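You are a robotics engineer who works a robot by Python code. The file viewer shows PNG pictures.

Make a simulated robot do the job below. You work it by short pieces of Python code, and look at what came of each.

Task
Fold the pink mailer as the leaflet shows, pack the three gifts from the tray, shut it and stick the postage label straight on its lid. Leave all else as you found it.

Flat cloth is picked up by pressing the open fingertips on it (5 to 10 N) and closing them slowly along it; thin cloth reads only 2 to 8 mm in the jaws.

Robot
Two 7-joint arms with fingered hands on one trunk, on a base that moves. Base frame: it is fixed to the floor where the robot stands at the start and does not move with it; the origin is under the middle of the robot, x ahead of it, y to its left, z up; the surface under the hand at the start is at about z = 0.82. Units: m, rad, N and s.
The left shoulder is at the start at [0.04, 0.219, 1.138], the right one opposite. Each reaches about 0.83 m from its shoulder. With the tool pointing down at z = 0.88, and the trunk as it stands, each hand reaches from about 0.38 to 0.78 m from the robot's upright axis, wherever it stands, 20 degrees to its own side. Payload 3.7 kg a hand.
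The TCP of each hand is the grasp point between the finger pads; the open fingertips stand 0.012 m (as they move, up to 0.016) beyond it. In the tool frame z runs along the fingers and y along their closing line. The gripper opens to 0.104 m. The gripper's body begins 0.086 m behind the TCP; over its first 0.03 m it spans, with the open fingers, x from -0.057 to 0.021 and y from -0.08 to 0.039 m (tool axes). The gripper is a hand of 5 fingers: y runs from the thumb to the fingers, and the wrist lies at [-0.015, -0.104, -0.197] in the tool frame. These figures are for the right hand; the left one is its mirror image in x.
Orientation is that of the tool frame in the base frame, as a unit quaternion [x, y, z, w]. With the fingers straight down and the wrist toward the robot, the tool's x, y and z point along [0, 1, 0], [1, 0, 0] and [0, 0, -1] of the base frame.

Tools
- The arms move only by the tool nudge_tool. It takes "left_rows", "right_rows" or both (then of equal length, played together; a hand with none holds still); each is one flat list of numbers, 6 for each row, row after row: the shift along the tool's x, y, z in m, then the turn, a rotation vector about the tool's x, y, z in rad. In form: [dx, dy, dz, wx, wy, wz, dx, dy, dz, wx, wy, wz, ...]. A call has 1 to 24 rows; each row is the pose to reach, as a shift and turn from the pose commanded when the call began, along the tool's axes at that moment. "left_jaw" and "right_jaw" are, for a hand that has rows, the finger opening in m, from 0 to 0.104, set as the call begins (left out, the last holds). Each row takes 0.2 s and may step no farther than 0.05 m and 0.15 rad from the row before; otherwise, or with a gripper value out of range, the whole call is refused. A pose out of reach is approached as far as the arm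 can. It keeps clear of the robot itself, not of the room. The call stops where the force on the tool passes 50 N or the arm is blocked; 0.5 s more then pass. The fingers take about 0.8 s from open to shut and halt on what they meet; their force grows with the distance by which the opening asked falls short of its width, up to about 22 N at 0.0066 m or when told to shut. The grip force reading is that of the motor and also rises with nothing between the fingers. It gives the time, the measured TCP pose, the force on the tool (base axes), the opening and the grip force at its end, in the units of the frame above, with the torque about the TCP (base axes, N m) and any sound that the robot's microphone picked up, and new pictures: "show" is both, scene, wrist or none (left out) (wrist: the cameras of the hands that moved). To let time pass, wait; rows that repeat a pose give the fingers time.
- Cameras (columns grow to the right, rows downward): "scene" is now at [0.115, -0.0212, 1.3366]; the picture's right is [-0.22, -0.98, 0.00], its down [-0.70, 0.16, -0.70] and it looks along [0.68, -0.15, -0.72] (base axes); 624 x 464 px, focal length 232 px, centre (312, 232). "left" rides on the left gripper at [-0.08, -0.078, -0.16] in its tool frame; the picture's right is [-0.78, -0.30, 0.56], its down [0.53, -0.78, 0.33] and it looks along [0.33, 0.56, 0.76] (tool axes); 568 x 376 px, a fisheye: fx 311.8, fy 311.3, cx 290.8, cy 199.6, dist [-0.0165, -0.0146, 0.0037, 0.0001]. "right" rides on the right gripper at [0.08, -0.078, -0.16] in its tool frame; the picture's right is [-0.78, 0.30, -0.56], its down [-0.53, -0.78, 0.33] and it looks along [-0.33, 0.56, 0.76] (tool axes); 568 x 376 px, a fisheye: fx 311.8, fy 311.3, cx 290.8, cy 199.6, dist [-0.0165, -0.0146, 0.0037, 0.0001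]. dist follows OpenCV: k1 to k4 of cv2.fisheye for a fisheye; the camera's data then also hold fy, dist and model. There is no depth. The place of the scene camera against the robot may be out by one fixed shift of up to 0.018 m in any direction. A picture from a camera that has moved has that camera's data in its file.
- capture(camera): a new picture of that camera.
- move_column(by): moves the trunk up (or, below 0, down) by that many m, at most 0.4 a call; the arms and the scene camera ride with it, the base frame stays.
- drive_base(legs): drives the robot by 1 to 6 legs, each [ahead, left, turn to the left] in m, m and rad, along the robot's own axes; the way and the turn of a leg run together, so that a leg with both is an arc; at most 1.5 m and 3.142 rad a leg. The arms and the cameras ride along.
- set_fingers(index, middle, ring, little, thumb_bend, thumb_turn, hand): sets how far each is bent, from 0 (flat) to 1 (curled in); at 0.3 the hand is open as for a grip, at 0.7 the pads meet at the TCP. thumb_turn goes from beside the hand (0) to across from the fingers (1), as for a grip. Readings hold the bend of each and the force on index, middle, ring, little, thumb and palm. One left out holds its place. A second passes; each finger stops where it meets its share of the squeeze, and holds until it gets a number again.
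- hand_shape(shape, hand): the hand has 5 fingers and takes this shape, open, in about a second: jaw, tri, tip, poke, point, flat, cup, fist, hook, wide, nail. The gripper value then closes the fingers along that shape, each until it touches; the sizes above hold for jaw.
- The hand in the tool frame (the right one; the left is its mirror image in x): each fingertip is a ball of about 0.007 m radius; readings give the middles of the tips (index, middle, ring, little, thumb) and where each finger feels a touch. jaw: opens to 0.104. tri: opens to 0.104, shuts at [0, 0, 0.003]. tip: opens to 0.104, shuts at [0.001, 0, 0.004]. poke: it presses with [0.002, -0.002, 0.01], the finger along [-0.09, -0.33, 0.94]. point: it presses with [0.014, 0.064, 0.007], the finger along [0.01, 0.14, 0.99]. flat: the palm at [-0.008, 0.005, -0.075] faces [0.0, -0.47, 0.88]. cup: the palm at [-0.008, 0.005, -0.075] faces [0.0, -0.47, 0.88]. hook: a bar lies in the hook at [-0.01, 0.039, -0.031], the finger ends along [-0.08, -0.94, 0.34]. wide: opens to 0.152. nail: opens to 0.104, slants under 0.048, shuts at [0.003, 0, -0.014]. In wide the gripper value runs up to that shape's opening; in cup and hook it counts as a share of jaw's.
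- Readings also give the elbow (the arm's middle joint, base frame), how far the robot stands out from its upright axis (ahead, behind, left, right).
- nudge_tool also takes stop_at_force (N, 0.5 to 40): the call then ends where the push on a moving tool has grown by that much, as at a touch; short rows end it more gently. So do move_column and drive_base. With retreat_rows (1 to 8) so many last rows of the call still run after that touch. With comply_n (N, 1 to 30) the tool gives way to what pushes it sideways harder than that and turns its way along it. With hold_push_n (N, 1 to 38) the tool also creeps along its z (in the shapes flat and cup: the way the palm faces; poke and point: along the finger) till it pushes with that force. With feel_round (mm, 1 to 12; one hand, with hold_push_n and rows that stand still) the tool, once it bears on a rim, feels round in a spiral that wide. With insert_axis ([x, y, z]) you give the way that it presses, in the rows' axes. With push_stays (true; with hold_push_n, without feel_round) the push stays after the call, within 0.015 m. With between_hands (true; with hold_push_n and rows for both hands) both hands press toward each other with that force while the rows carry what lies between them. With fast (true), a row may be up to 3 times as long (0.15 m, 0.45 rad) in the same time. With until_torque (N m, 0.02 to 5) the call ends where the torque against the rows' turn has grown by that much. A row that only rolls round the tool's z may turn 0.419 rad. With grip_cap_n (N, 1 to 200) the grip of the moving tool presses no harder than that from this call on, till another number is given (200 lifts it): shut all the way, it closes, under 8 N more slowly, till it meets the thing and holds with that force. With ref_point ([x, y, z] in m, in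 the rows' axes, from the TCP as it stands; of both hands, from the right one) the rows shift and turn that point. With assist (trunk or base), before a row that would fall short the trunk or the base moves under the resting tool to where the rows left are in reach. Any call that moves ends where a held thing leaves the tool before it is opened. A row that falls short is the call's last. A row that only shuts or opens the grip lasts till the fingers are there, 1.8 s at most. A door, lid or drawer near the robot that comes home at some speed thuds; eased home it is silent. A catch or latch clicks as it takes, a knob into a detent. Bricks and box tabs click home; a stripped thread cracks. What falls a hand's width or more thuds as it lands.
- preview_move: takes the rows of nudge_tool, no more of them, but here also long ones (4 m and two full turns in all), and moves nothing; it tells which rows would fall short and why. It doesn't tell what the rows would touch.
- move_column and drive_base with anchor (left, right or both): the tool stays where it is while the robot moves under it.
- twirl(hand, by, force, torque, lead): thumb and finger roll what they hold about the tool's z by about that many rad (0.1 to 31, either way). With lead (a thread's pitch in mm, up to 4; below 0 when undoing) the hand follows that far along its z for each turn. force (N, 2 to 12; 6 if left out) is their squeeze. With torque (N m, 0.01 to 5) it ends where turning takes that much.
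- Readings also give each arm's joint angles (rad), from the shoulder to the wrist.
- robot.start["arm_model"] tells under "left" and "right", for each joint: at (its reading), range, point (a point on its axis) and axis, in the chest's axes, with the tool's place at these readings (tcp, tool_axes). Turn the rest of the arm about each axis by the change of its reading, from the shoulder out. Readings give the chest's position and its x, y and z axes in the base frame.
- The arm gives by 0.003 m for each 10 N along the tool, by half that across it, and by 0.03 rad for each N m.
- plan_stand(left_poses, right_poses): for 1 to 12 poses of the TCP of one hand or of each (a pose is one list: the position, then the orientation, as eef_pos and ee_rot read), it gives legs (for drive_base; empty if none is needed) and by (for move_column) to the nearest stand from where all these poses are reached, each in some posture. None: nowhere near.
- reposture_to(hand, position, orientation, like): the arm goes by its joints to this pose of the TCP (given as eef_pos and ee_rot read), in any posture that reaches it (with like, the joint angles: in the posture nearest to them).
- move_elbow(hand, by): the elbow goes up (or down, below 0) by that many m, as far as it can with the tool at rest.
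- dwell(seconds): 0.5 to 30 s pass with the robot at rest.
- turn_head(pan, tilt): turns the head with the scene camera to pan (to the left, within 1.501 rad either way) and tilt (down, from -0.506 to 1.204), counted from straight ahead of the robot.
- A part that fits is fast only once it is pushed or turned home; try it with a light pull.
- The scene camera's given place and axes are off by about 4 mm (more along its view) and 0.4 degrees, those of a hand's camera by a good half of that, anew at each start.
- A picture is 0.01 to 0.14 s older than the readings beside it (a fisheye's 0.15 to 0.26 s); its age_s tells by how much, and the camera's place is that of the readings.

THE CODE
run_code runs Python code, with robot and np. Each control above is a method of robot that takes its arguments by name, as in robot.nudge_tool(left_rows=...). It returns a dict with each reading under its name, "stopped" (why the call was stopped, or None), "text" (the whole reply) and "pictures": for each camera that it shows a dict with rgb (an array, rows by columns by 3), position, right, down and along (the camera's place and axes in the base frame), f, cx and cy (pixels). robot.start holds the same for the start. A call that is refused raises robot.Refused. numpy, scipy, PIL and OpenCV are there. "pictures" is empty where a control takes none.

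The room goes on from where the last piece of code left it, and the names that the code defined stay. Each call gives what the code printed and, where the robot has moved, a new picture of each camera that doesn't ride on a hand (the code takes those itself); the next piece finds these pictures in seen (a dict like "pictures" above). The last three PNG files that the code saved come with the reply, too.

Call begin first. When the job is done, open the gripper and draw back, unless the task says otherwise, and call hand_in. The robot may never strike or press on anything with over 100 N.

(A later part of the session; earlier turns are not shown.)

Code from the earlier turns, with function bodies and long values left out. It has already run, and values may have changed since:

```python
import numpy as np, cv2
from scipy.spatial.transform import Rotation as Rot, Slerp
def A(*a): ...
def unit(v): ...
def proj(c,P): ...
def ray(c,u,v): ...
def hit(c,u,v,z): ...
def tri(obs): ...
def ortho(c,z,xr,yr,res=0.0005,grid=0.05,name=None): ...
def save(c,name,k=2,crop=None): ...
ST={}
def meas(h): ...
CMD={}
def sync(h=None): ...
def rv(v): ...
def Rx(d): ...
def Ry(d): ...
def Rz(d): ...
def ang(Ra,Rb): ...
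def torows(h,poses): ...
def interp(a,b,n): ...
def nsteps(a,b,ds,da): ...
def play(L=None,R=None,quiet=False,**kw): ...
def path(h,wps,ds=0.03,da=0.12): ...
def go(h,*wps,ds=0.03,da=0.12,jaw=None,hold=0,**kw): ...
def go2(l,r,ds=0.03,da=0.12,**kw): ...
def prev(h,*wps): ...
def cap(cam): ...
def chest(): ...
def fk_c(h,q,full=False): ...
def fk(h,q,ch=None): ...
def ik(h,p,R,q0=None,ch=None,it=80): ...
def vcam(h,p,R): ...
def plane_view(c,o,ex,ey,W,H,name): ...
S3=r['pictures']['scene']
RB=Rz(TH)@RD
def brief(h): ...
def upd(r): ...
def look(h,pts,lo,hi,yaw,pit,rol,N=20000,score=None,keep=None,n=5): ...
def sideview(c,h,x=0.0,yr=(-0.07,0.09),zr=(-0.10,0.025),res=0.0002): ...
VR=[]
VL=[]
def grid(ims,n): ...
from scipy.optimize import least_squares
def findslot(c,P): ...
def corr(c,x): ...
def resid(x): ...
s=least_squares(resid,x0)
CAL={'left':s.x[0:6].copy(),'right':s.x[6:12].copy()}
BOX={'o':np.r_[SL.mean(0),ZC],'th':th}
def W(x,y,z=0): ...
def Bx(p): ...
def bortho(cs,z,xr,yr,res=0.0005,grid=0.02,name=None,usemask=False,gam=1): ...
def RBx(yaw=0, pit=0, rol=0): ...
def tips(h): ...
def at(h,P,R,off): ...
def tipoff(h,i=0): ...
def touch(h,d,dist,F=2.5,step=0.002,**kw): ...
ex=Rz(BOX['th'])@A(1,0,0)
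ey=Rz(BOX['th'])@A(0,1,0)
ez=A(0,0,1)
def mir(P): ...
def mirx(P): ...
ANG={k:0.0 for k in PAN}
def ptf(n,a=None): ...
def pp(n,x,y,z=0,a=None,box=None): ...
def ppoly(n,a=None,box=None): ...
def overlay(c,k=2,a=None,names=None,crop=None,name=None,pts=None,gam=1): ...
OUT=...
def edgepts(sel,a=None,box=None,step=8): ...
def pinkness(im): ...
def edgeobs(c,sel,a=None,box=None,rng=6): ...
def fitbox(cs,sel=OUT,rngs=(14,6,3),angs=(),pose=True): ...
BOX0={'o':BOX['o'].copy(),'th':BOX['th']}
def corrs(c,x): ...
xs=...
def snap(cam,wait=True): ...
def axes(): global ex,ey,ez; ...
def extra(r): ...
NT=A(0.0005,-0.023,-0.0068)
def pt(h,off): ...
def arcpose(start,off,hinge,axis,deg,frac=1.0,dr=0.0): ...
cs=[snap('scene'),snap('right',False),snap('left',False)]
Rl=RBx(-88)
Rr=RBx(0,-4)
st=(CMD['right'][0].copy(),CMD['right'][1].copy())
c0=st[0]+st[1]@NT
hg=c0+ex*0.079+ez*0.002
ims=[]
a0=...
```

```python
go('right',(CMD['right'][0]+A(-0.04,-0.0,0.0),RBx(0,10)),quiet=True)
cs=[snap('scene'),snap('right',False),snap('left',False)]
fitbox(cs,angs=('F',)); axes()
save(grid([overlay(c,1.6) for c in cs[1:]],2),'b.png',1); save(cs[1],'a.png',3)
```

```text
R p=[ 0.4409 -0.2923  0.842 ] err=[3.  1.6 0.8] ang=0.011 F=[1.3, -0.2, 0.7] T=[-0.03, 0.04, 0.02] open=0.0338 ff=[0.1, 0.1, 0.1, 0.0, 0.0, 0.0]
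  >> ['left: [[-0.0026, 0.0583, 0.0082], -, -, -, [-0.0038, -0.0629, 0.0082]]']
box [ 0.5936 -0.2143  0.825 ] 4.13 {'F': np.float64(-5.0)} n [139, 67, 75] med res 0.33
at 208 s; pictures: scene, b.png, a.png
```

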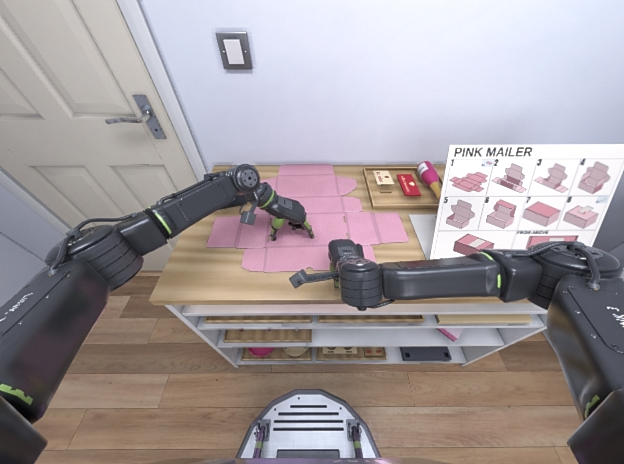

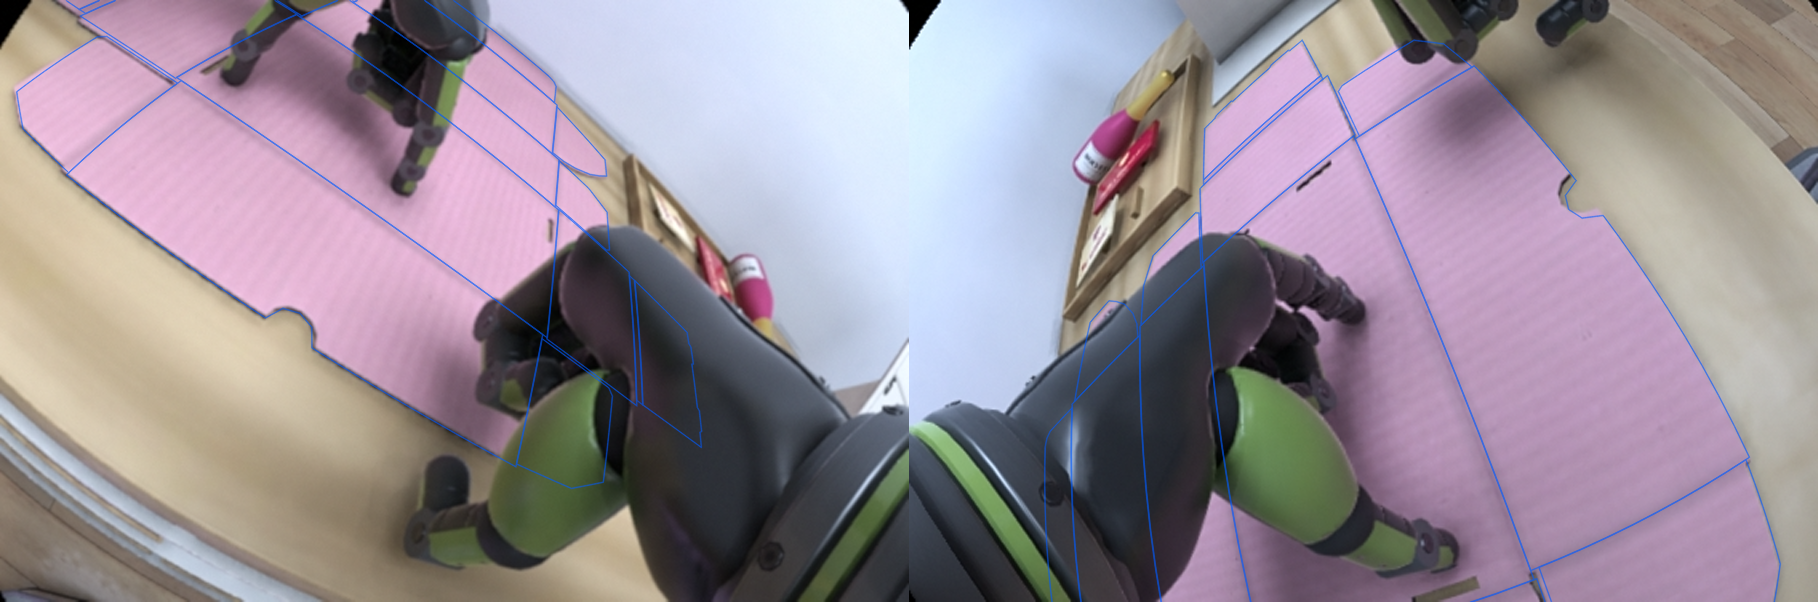

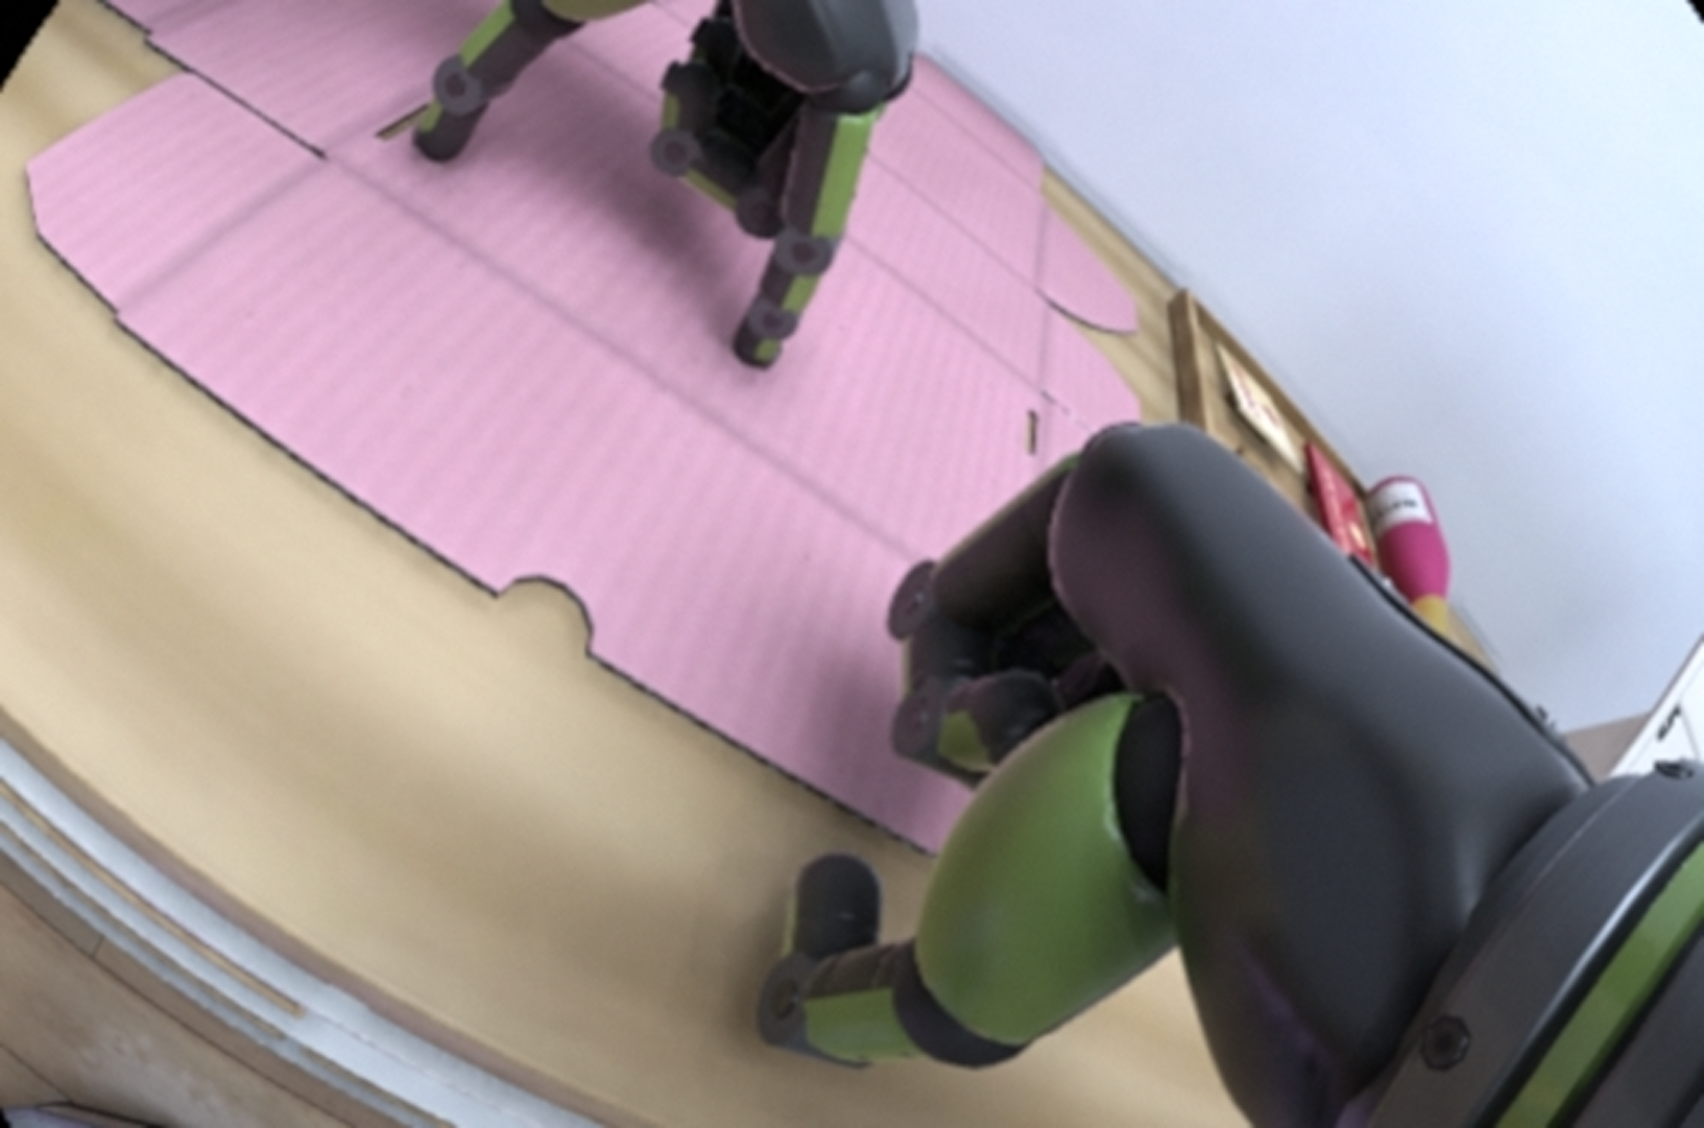

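```python
ANG['F']=0
go('right',(A(0.46,-0.42,0.95),RB),quiet=True)
sync('left'); go('left',CMD['left'][0]+A(0,0,0.03),quiet=True,jaw=0.10)
r=upd(robot.drive_base(legs=[[-0.08,0,0]])); sync(); print(extra(r),ST['robot x, y, heading'])
c=snap('scene'); fitbox([c,snap('left',False),snap('right',False)]); axes()
go('left',(W(0.02,0.0,0.05),RBx(-70)),(W(0.02,0.0,0.022),RBx(-70)),quiet=True)
r=touch('left',[0,0,-1],0.024)
r=go('left',CMD['left'],hold=5,hold_push_n=7)
p,R=CMD['left']; tx=Rz(2.29)@A(1,0,0); ty=Rz(2.29)@A(0,1,0)
r=go('left',(p-tx*0.055,Rz(-0.9)@R),ds=0.005,hold_push_n=7)
BOX['o']=BOX['o']-tx*0.055; BOX['th']-=0.9
c=snap('scene'); fitbox([c],rngs=(14,14,6,3)); overlay(c,4,crop=(180,130,480,310),name='a.png');
```

```text
R p=[ 0.465  -0.4184  0.9491] err=[ 5.   1.6 -0.9] ang=0.011 F=[-0.7, 0.1, 0.2] T=[-0.02, -0.02, 0.0] open=0.0338 ff=[0.1, 0.0, 0.0, 0.0, 0.1, 0.0]
  >> ['left: [[-0.0028, 0.0582, 0.009], -, -, -, [-0.004, -0.0633, 0.0085]]']
  !! left far from aim
[] [-0.0777, -0.2387, 0.041]
box [ 0.5927 -0.2153  0.825 ] 4.13 {} n [148, 74, 107] med res 0.34
L p=[ 0.5741 -0.2026  0.8672] err=[-38.5  11.3  20.2] ang=0.088 F=[0.0, 0.2, -0.6] T=[0.01, -0.01, -0.01] open=0.0941 ff=[0.0, 0.0, 0.0, 0.0, 0.1, 0.0]
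  >> ['left hand out of reach, approached as far as the arm can: row 4 (row 4: the arm is stretched; short by 0.014 m and 0.035 rad)']
  !! left far from aim
L p=[ 0.5712 -0.2038  0.851 ] err=[-2.9 -1.2  7.8] ang=0.002 F=[-1.1, 0.9, 0.2] T=[0.0, -0.02, 0.0] open=0.0941 ff=[0.0, 0.0, 0.0, 0.0, 0.1, 0.1]
  >> ['left hand out of reach, approached as far as the arm can: row 10 (row 10: the arm is stretched; short by 0.004 m and 0.0 rad)']
  !! left far from aim
L p=[ 0.5688 -0.203   0.8453] err=[-2.4  0.8 -5.7] ang=0.000 F=[0.0, 0.1, 0.0] T=[0.01, 0.02, -0.01] open=0.0941 ff=[0.1, 0.0, 0.0, 0.0, 0.0, 0.0] meanF=[0.02, 0.18, -0.12]
  >> ['left hand out of reach, approached as far as the arm can: row 3 (row 3: the arm is stretched; short by 0.0 m and 0.0 rad)']
L p=[ 0.5681 -0.2046  0.8416] err=[54.3  0.6 -3.7] ang=0.018 F=[0.0, -0.8, 0.4] T=[0.02, -0.01, -0.02] open=0.0941 ff=[0.1, 0.1, 0.0, 0.1, 0.0, 0.0]
  >> ['left hand out of reach, approached as far as the arm can: row 1 (row 1: joint 4 at its end (1 is at the shoulder); short by 0.002 m and 0.0 rad)']
box [ 0.5921 -0.2146  0.825 ] 4.21 {} n [130] med res 0.12
at 221 s; pictures: scene, a.png
```

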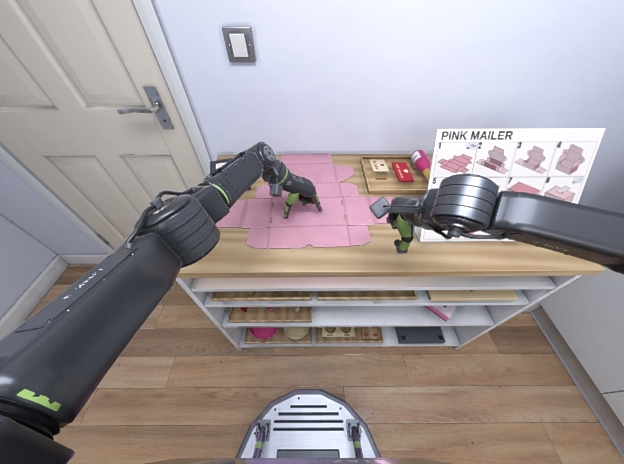

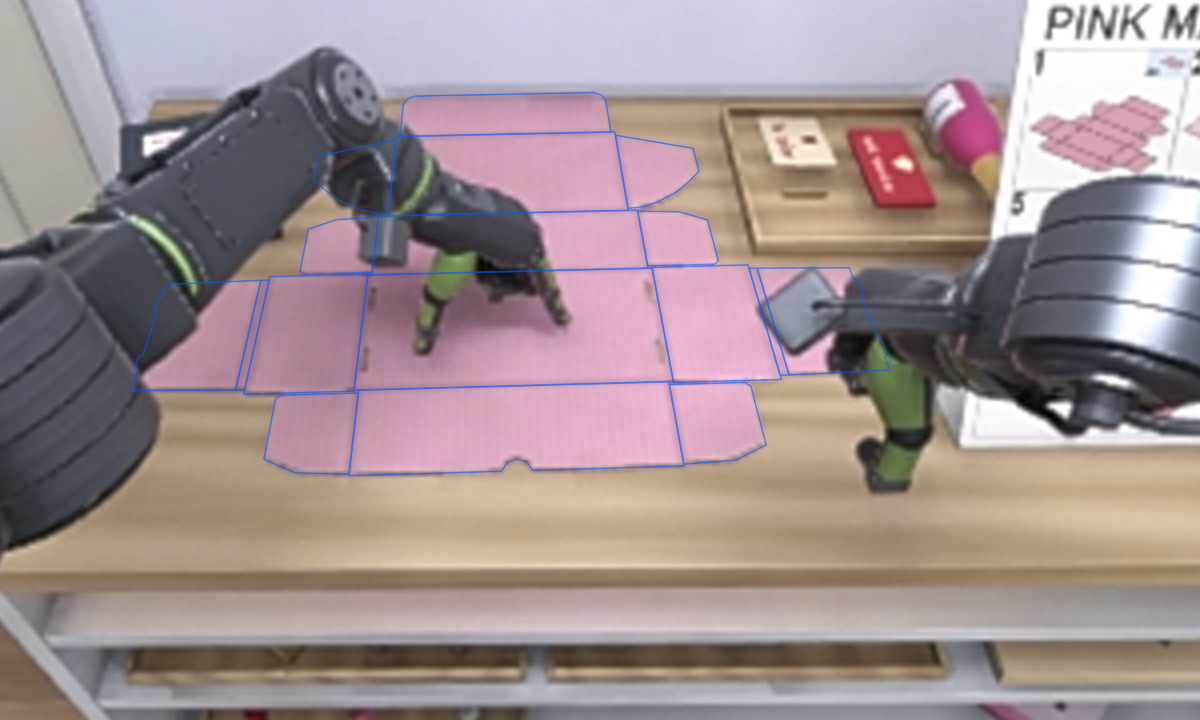

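```python
class Fault(Exception): pass
def play(L=None,R=None,quiet=False,soft=False,**kw):
    n=len(L) if L is not None else len(R)
    if L is not None and R is not None: assert len(L)==len(R)
    k=int(np.ceil(n/24)); ch=int(np.ceil(n/k)); hs=[(h,Q) for h,Q in(('left',L),('right',R)) if Q is not None]
    for i in range(0,n,ch):
        a=dict(kw)
        for h,Q in hs: a[h+'_rows']=torows(h,Q[i:i+ch])
        r=upd(robot.nudge_tool(**a))
        for h,Q in hs: CMD[h]=(np.array(Q[i:i+ch][-1][0],float),Q[i:i+ch][-1][1])
        ex_=extra(r); short='out of reach' in r['text']
        imp=[e for e in ex_ if not e.startswith(('left:','right:'))]
        if not quiet or r['stopped'] or imp:
            for h,Q in hs: print(brief(h))
            if ex_: print('  >>',ex_)
        far=False
        for h,Q in hs:
            p,Rm=meas(h)
            if r['stopped'] or short or 'hold_push_n' in kw or 'comply_n' in kw: sync(h)
            elif np.linalg.norm(p-CMD[h][0])>0.012 or ang(Rm,CMD[h][1])>0.08:
                print('  !! far from aim',brief(h)); sync(h); far=True
        r['bad']=bool(short or far or (r['stopped'] and 'stop_at_force' not in kw))
        if r['bad'] and not soft: raise Fault('move fell short or stopped')
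        if r['stopped'] or r['bad']: return r
    return r
def blend(h,w=0.6):
    p,R=meas(h); pc,Rc=CMD[h]
    CMD[h]=(pc+w*(p-pc), Rc@rv(w*Rot.from_matrix(Rc.T@R).as_rotvec()))
def fly(h,*wps,**kw):
    # free-air move, with the estimate of the commanded pose refreshed on the way
    kw.setdefault('quiet',True)
    for w in wps:
        r=go(h,w,**kw)
        if r['stopped']: return r
        blend(h)
    return r
def release(h,d=(0,0,0.03),**kw):
    sync(h); r=go(h,CMD[h][0]+np.array(d,float),quiet=True,soft=True,**kw); sync(h); return r
def press(h,F,dist=0.025):
    r=touch(h,[0,0,-1],dist,quiet=True)
    if not r['stopped']: raise Fault('no touch')
    return go(h,CMD[h],hold=7,hold_push_n=F,push_stays=True)
sync(); fly('left',(W(-0.04,0.02,0.04),RBx(-60)),(W(-0.04,0.02,0.022),RBx(-60)))
print(ST['left_joint angles'])
press('left',7)
p,R=CMD['left']
r=go('left',(p-tx*0.055,Rz(-0.9)@R),ds=0.005,hold_push_n=7)
BOX['o']=BOX['o']-tx*0.055; BOX['th']-=0.9
c=snap('scene'); fitbox([c],rngs=(14,14,6,3)); overlay(c,4,crop=(180,130,480,310),name='a.png');
```

```text
[1.25, 0.244, -1.312, 0.918, 1.496, -0.922, -0.473]
L p=[ 0.5475 -0.1959  0.8319] err=[-1.5  0.6  9.7] ang=0.001 F=[0.4, -0.2, 1.5] T=[0.05, 0.04, -0.04] open=0.0972 ff=[0.2, 0.0, 0.0, 0.0, 0.9, 0.0]
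  >> ['left: [-, -, -, -, [0.0002, -0.0582, 0.0093]]', 'stopped in row 11 (left hand): FORCEhe tool got']
L p=[ 0.5483 -0.1982  0.832 ] err=[ 0.8 -2.3  0.1] ang=0.006 F=[1.3, -0.4, 7.5] T=[-0.03, -0.04, 0.01] open=0.0873 ff=[4.3, 0.0, 0.0, 0.0, 3.0, 0.1] meanF=[-0.3, 0.71, 5.93]
  >> ['left: [[-0.0017, 0.0566, 0.0088], -, -, -, [-0.0028, -0.0603, 0.0079]]']
L p=[ 0.4936 -0.1988  0.8312] err=[ 0.3  1.6 -0.8] ang=0.009 F=[2.9, 0.5, 6.1] T=[0.26, 0.18, -0.11] open=0.0896 ff=[0.2, 0.1, 0.0, 0.1, 6.1, 0.0]
  >> ['left: [[0.0, 0.058, 0.0091], -, -, -, [-0.0019, -0.0582, 0.0088]]']
box [ 0.5918 -0.2147  0.825 ] 4.25 {} n [134] med res 0.15
at 233 s; pictures: scene, a.png
```

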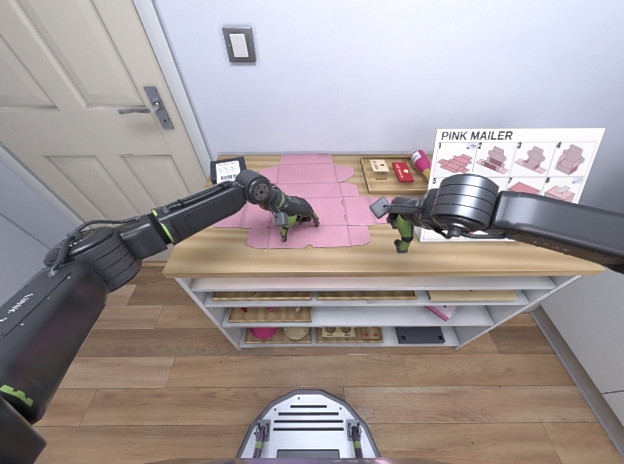

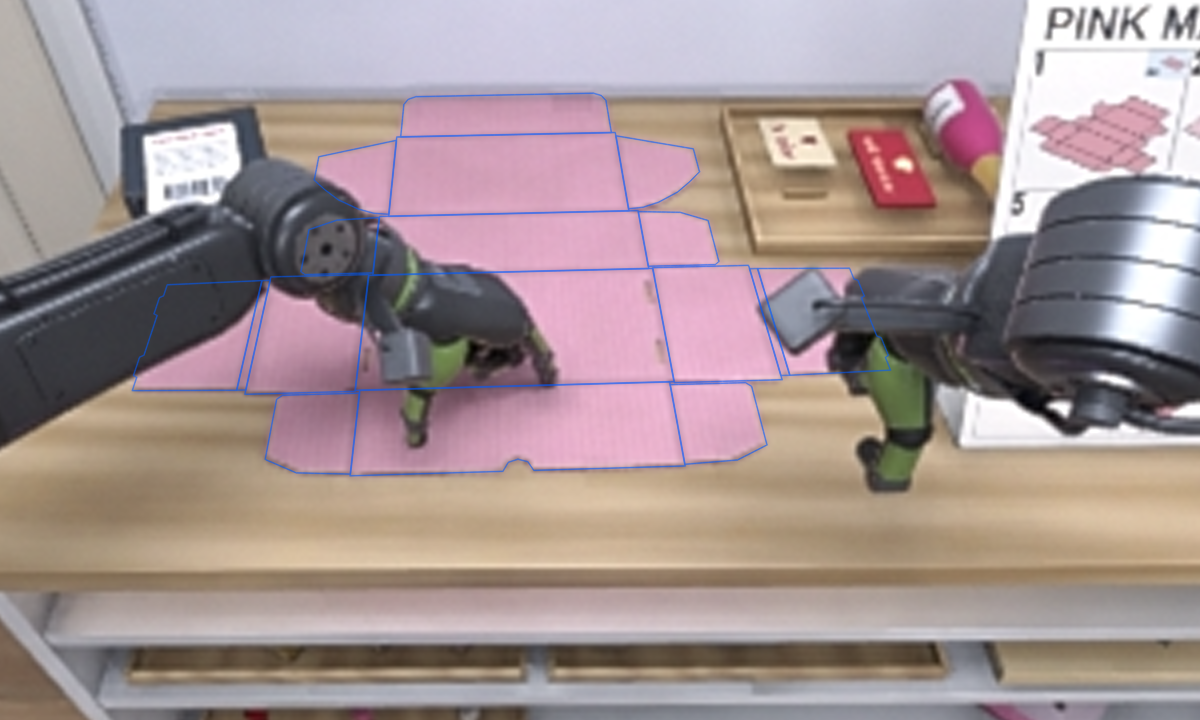

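```python
release('left')
upd(robot.hand_shape(shape='jaw',hand='left')); go('left',CMD['left'],jaw=0.104,hold=2,quiet=True)
r=upd(robot.set_fingers(index=0.15,middle=0.15,ring=0.15,little=0.15,thumb_bend=0.3,thumb_turn=0.1,hand='left')); upd(robot.dwell(seconds=0.5)); print(ST['left_fingertips'])
Rl=RBx(-15,10); om=tipoff('left',1)
fly('left',at('left',W(0.03,0.0,0.06),Rl,om),at('left',W(0.03,0.0,0.025),Rl,om))
print(Bx(tips('left')))
press('left',6,0.03)
p,R=CMD['left']
for i in range(3):
    r=go('left',CMD['left'][0]-tx*0.008,ds=0.002,hold_push_n=6)
c=snap('scene'); fitbox([c],rngs=(14,14,6,3)); overlay(c,4,crop=(180,130,480,310),name='a.png');
```

```text
[[-0.0097, 0.0771, -0.0069], [0.0114, 0.0837, -0.0027], [0.029, 0.0797, -0.009], [0.0482, 0.0676, -0.0269], [-0.0556, -0.0593, -0.0108]]
[[ 0.0165 -0.0172  0.0292]
 [ 0.0278 -0.0019  0.0262]
 [ 0.0281  0.0178  0.0313]
 [ 0.0181  0.0403  0.0465]
 [-0.1255 -0.0784  0.0679]]
L p=[ 0.5395 -0.2097  0.8099] err=[ 1.3 -1.3  6.9] ang=0.011 F=[0.6, -0.5, 2.5] T=[-0.03, -0.25, 0.02] open=0.1457 ff=[0.0, 2.7, 0.0, 0.0, 0.1, 0.0]
  >> ['left: [-, [0.0109, 0.0829, 0.0034], -, -, -]', 'stopped in row 15 (left hand): FORCEhe tool got']
L p=[ 0.5407 -0.2096  0.8085] err=[ 1.2  0.1 -1.4] ang=0.007 F=[-1.3, 0.2, 6.8] T=[-0.02, -0.49, -0.02] open=0.1452 ff=[0.0, 5.6, 0.1, 0.1, 0.0, 0.0] meanF=[-1.0, 0.45, 3.95]
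  >> ['left: [-, [0.0112, 0.0848, 0.0007], -, -, -]']
L p=[ 0.5334 -0.2094  0.8059] err=[ 0.7  0.5 -2.6] ang=0.003 F=[1.8, 0.7, 4.8] T=[-0.02, -0.48, -0.04] open=0.1460 ff=[0.0, 5.6, 0.0, 0.0, 0.1, 0.0]
  >> ['left: [-, [0.0119, 0.0888, -0.0002], -, -, -]']
L p=[ 0.5275 -0.2104  0.8057] err=[ 2.1 -0.7 -0.2] ang=0.004 F=[2.5, -0.2, 6.9] T=[-0.02, -0.51, 0.03] open=0.1450 ff=[0.0, 6.8, 0.0, 0.0, 0.0, 0.0]
  >> ['left: [-, [0.0111, 0.0837, 0.0005], -, -, -]']
L p=[ 0.5192 -0.2092  0.8064] err=[-0.3  1.5  0.7] ang=0.003 F=[2.1, 0.0, 6.5] T=[-0.05, -0.52, 0.11] open=0.1455 ff=[0.1, 7.1, 0.1, 0.1, 0.0, 0.1]
  >> ['left: [-, [0.0097, 0.0859, 0.0015], -, -, -]']
box [ 0.5897 -0.2145  0.825 ] 4.2 {} n [156] med res 0.12
at 253 s; pictures: scene, a.png
```

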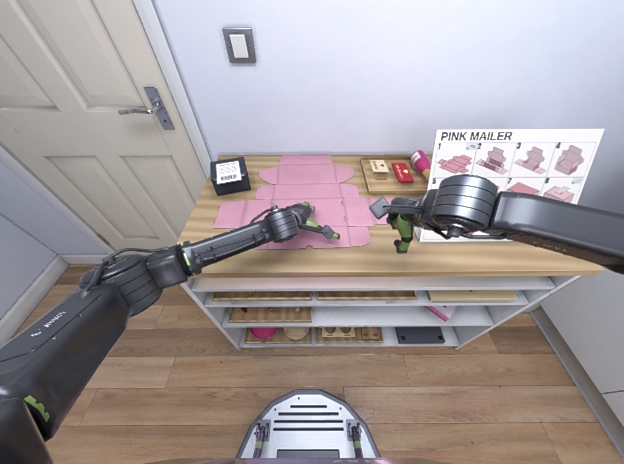

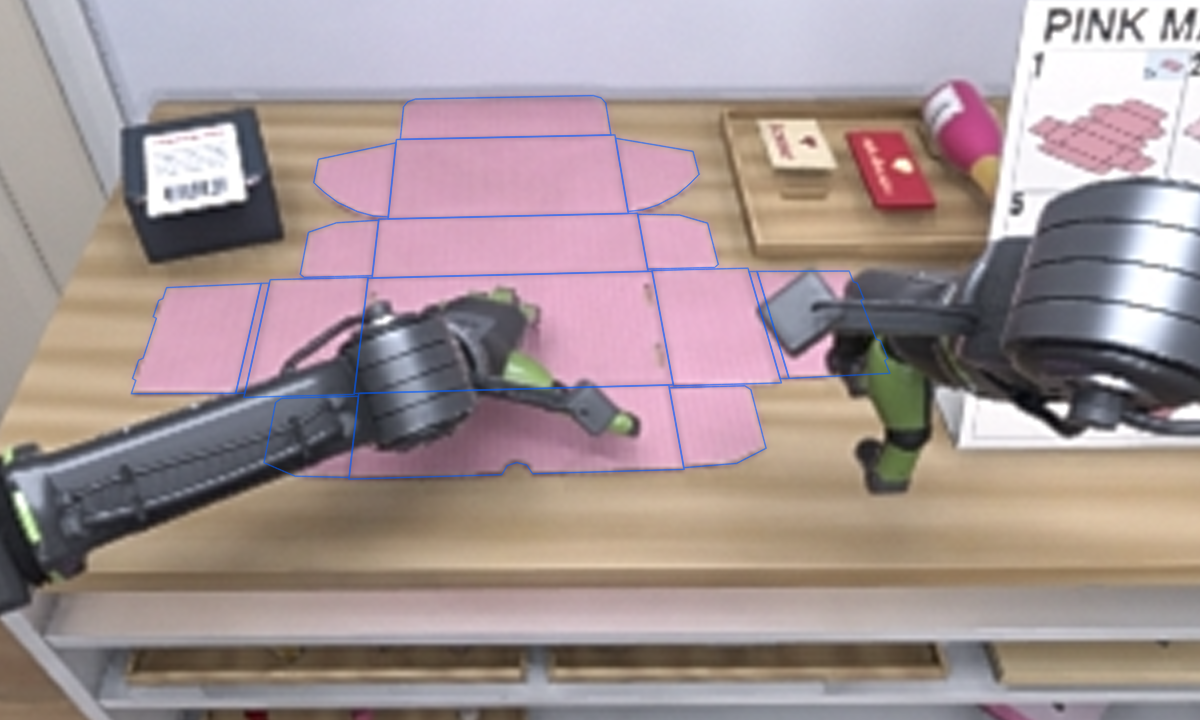

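```python
release('left',(0,0,0.05)); axes()
upd(robot.hand_shape(shape='point',hand='left')); upd(robot.hand_shape(shape='point',hand='right')); upd(robot.dwell(seconds=0.7))
print(ST['left_fingertips'],ST['right_fingertips'])
oL=tipoff('left'); oR=tipoff('right')
Rl=RBx(-10,15); Rr=RBx(5,15)
fly('left',at('left',W(0.05,0.20,0.07),Rl,oL),at('left',W(0.078,0.228,0.03),Rl,oL))
fly('right',at('right',W(0.02,-0.19,0.09),Rr,oR),at('right',W(0.083,-0.195,0.04),Rr,oR))
cs=[snap('scene'),snap('right',False),snap('left',False)]
fitbox(cs); axes()
print(Bx(tips('left')[0]),Bx(tips('right')[0]))
dn=lambda h: [tips(h)[0],np.r_[tips(h)[0][:2],0.821]]
save(grid([overlay(cs[1],1.6,pts=dn('right')),overlay(cs[2],1.6,pts=dn('left'))],2),'b.png',1); overlay(cs[0],4,crop=(180,130,480,310),name='a.png',pts=dn('left')+dn('right'));
```

```text
[[-0.0143, 0.0618, -0.0002], [0.0106, -0.0069, -0.0573], [0.0254, -0.0098, -0.0628], [0.0369, -0.0084, -0.0663], [-0.0187, 0.0308, -0.0269]] [[0.0137, 0.0625, 0.0001], [-0.01, -0.0065, -0.0576], [-0.0249, -0.0099, -0.0622], [-0.0366, -0.0092, -0.067], [0.0176, 0.0312, -0.027]]
box [ 0.5881 -0.2137  0.825 ] 3.91 {} n [167, 47, 51] med res 0.33
[0.077  0.2273 0.0296] [ 0.0857 -0.1952  0.0417]
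at 266 s; pictures: scene, b.png, a.png
```

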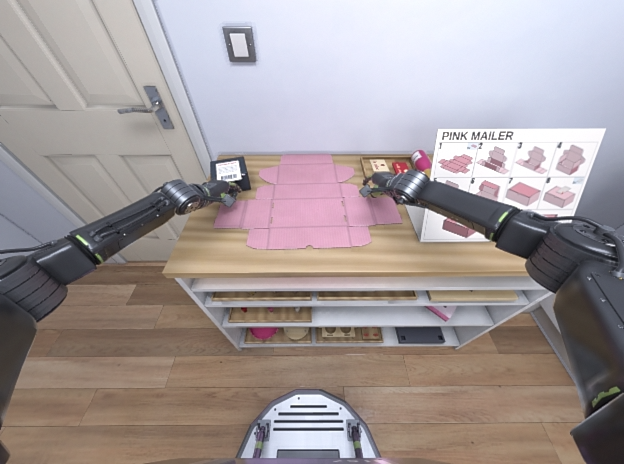

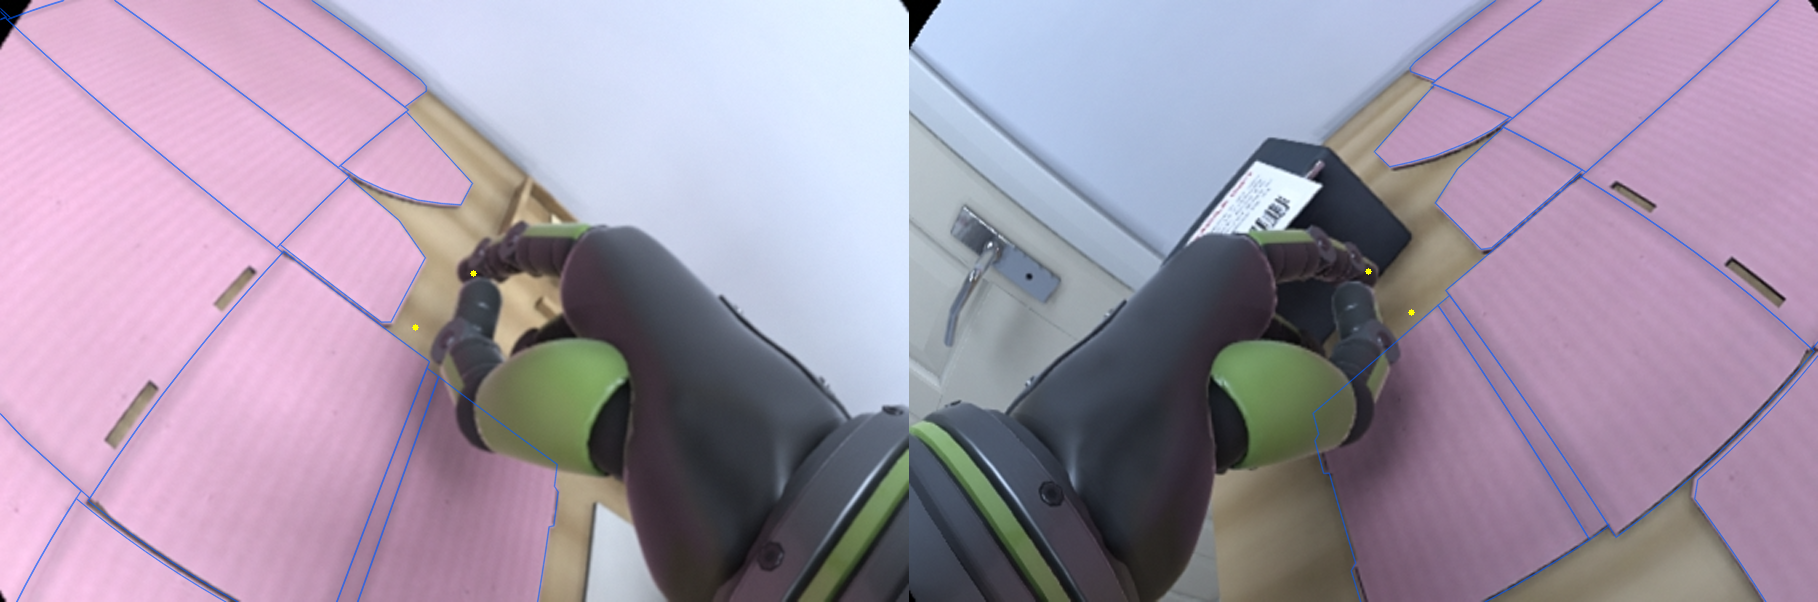

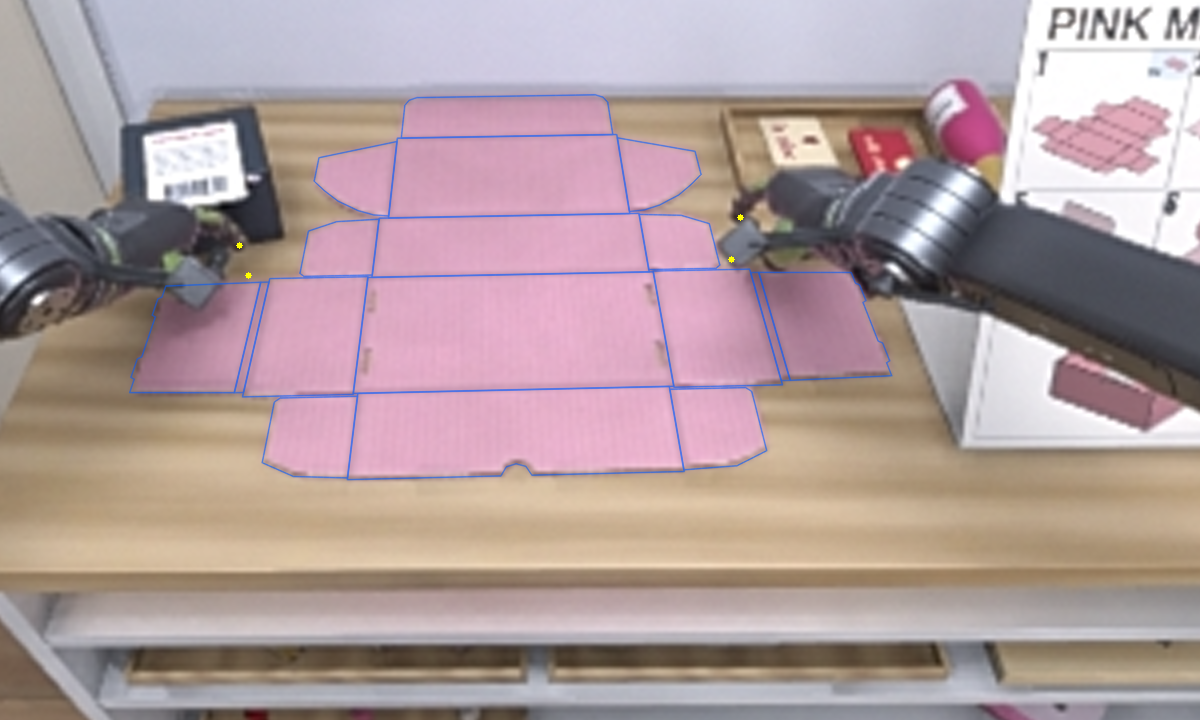

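```python
fly('left',at('left',W(0.076,0.228,0.014),Rl,oL)); fly('right',at('right',W(0.080,-0.196,0.014),Rr,oR))
for h in('left','right'):
    r=touch(h,[0,0,-1],0.02,F=2,quiet=True); print(Bx(tips(h)[0]))
goal={'o':BOX0['o']-tx*0.105+ty*0.0,'th':2.3}
Wg=lambda x,y,z=0: goal['o']+Rz(goal['th'])@A(x,y,z)
dl=Wg(0.0673,0.228)-tips('left')[0]; dr=Wg(0.0723,-0.196)-tips('right')[0]; dl[2]=dr[2]=0
r=go2((CMD['left'][0]+dl*0.4,CMD['left'][1]),(CMD['right'][0]+dr*0.4,CMD['right'][1]),ds=0.004,hold_push_n=1.5)
BOX['o']=BOX['o']-tx*0.035
c=snap('scene'); fitbox([c],rngs=(14,14,6,3)); overlay(c,4,crop=(180,130,480,310),name='a.png');
```

```text
L p=[0.5883 0.0397 0.809 ] err=[-1.2 -0.4  6.4] ang=0.003 F=[0.6, 0.0, 1.8] T=[-0.02, -0.1, 0.0] open=0.0001 ff=[1.6, 0.0, 0.1, 0.1, 0.0, 0.0]
  >> ['left: [[-0.0143, 0.0615, 0.006], -, -, -, -]', 'stopped in row 10 (left hand): FORCEhe tool got']
[0.0751 0.2289 0.0006]
R p=[ 0.6241 -0.4255  0.8085] err=[0.3 0.9 6. ] ang=0.006 F=[0.4, -0.5, 0.8] T=[0.05, -0.07, -0.06] open=0.0000 ff=[1.6, 0.0, 0.0, 0.1, 0.0, 0.1]
  >> ['left: [[-0.0144, 0.0608, 0.0061], -, -, -, -]', 'right: [[0.0138, 0.0613, 0.0045], -, -, -, -]', 'stopped in row 10 (right hand): FORCEhe tool got']
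[ 0.0803 -0.1947 -0.0001]
L p=[0.5496 0.0356 0.807 ] err=[ 4.   0.6 -2. ] ang=0.011 F=[1.2, -0.6, 4.1] T=[-0.11, -0.25, 0.02] open=0.0001 ff=[4.9, 0.0, 0.0, 0.0, 0.0, 0.0]
R p=[ 0.5789 -0.4325  0.8057] err=[ 2.5 -2.1 -2.8] ang=0.009 F=[1.9, -0.3, 5.1] T=[0.12, -0.26, 0.01] open=0.0000 ff=[5.3, 0.1, 0.0, 0.0, 0.1, 0.1]
  >> ['left: [[-0.0138, 0.0627, 0.0036], -, -, -, -]', 'right: [[0.0141, 0.0623, 0.0036], -, -, -, -]']
box [ 0.5516 -0.2172  0.825 ] 3.29 {} n [152] med res 0.13
at 276 s; pictures: scene, a.png
```

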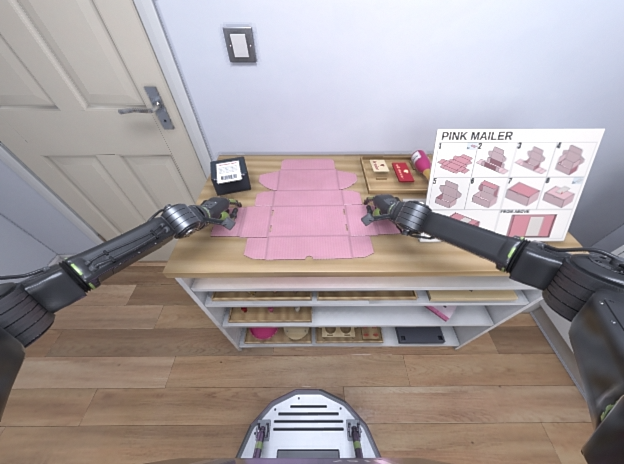

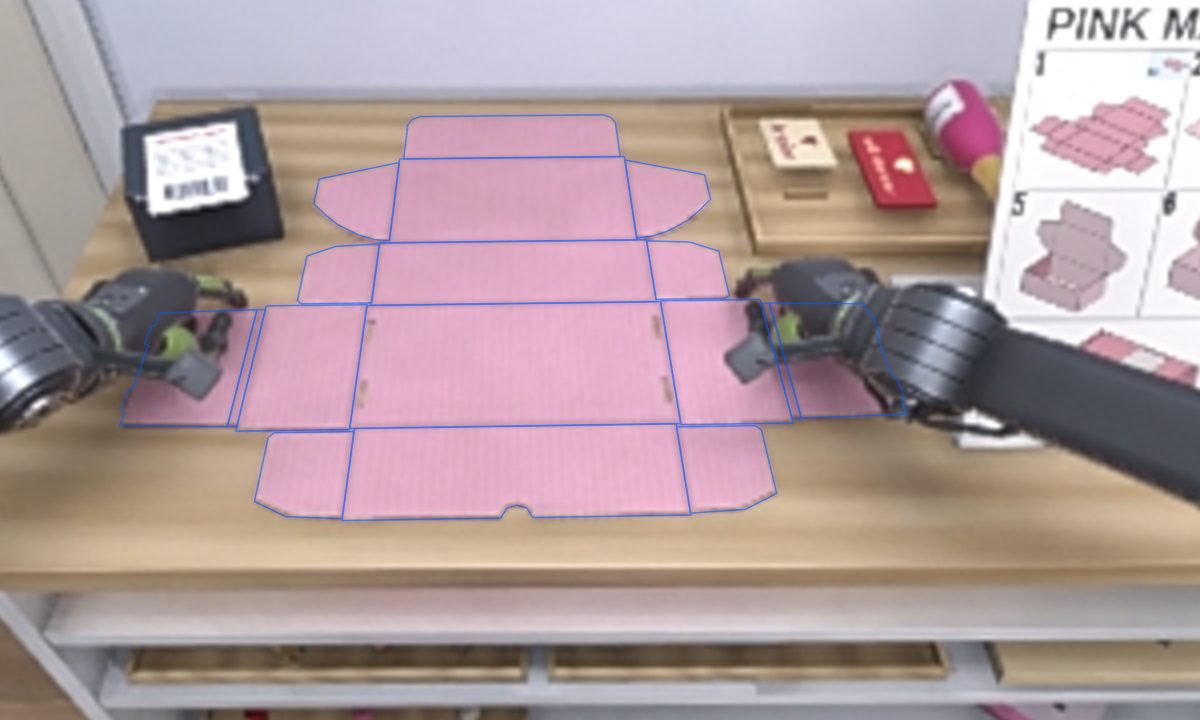

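```python
dl=Wg(0.0673,0.228)-tips('left')[0]; dr=Wg(0.0723,-0.196)-tips('right')[0]; dl[2]=dr[2]=0
r=go2((CMD['left'][0]+dl,CMD['left'][1]),(CMD['right'][0]+dr,CMD['right'][1]),ds=0.004,hold_push_n=1.2)
r=go2((CMD['left'][0]+A(0.005,0,0.06),CMD['left'][1]),(CMD['right'][0]+A(0.005,0,0.06),CMD['right'][1]),quiet=True); sync()
# recalibrate with the card's middle at 0.8212
def resid2(x): return np.r_[resid(x),(x[20]-0.8215)/0.0002]
s2=least_squares(resid2,s.x); print(s2.x,np.sqrt(np.mean(s2.fun[:-13]**2))*0.7)
CAL['left']=s2.x[0:6].copy(); CAL['right']=s2.x[6:12].copy(); SL=s2.x[12:20].reshape(4,2); ZC=0.822
BOX0={'o':np.r_[SL.mean(0),ZC],'th':2.29}; print(np.linalg.norm(SL[0]-SL[2]),np.linalg.norm(SL[0]-SL[1]))
BOX.update({'o':BOX0['o'].copy(),'th':2.29})
VC=[corr(c,CAL[c['hand']]) for c in VR+VL]; fitbox(VC)
for rg in (6,3):
    O=edgeobs(corrs(S3,xs),OUT,rng=rg); P,_=edgepts(OUT)
    f=lambda x: np.r_[((proj(corrs(S3,x),P[[q[0] for q in O]])-np.array([q[1] for q in O]))*np.array([q[2] for q in O])).sum(1)/0.5,x[:3]/0.01,x[3:]/0.007]
    ss=least_squares(f,xs,loss='soft_l1'); xs=ss.x
CAL['scene']=xs; print(xs)
BOX.update({'o':BOX0['o']-tx*0.105,'th':2.3})
cs=[snap('scene'),snap('right',False),snap('left',False)]
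fitbox(cs); axes()
save(grid([overlay(cs[1],1.6),overlay(cs[2],1.6)],2),'b.png',1); overlay(cs[0],4,crop=(180,130,480,310),name='a.png');
```

```text
L p=[0.4804 0.027  0.807 ] err=[-0.3 -1.9  0. ] ang=0.002 F=[1.2, -1.3, 5.1] T=[-0.08, -0.25, 0.02] open=0.0001 ff=[5.5, 0.1, 0.1, 0.0, 0.0, 0.0]
R p=[ 0.5068 -0.4369  0.8073] err=[2.2 1.5 1.6] ang=0.003 F=[2.1, 0.2, 5.1] T=[0.11, -0.29, -0.02] open=0.0961 ff=[5.7, 0.0, 0.0, 0.1, 0.0, 0.0]
  >> ['left: [[-0.0133, 0.0606, 0.0039], -, -, -, -]', 'right: [[0.0132, 0.0603, 0.0042], -, -, -, -]']
[ 0.0013  0.0005  0.0021  0.0034 -0.0037 -0.0005 -0.0014  0.0037  0.0051 -0.0001  0.0004 -0.0014  0.617  -0.0996  0.5469 -0.1025  0.6264 -0.3322  0.5563
 -0.3351  0.8216] 0.505911038969042
0.23276589284044819 0.07017970573999636
box [ 0.5864 -0.2175  0.822 ] 2.3 {} n [83, 105, 69, 32, 82, 110, 87, 104, 72, 37, 76, 120] med res 0.45
[ 0.014  -0.0016  0.0092 -0.0036 -0.0002 -0.0012]
box [ 0.4742 -0.2229  0.822 ] 2.55 {} n [132, 52, 56] med res 0.26
at 282 s; pictures: scene, b.png, a.png
```

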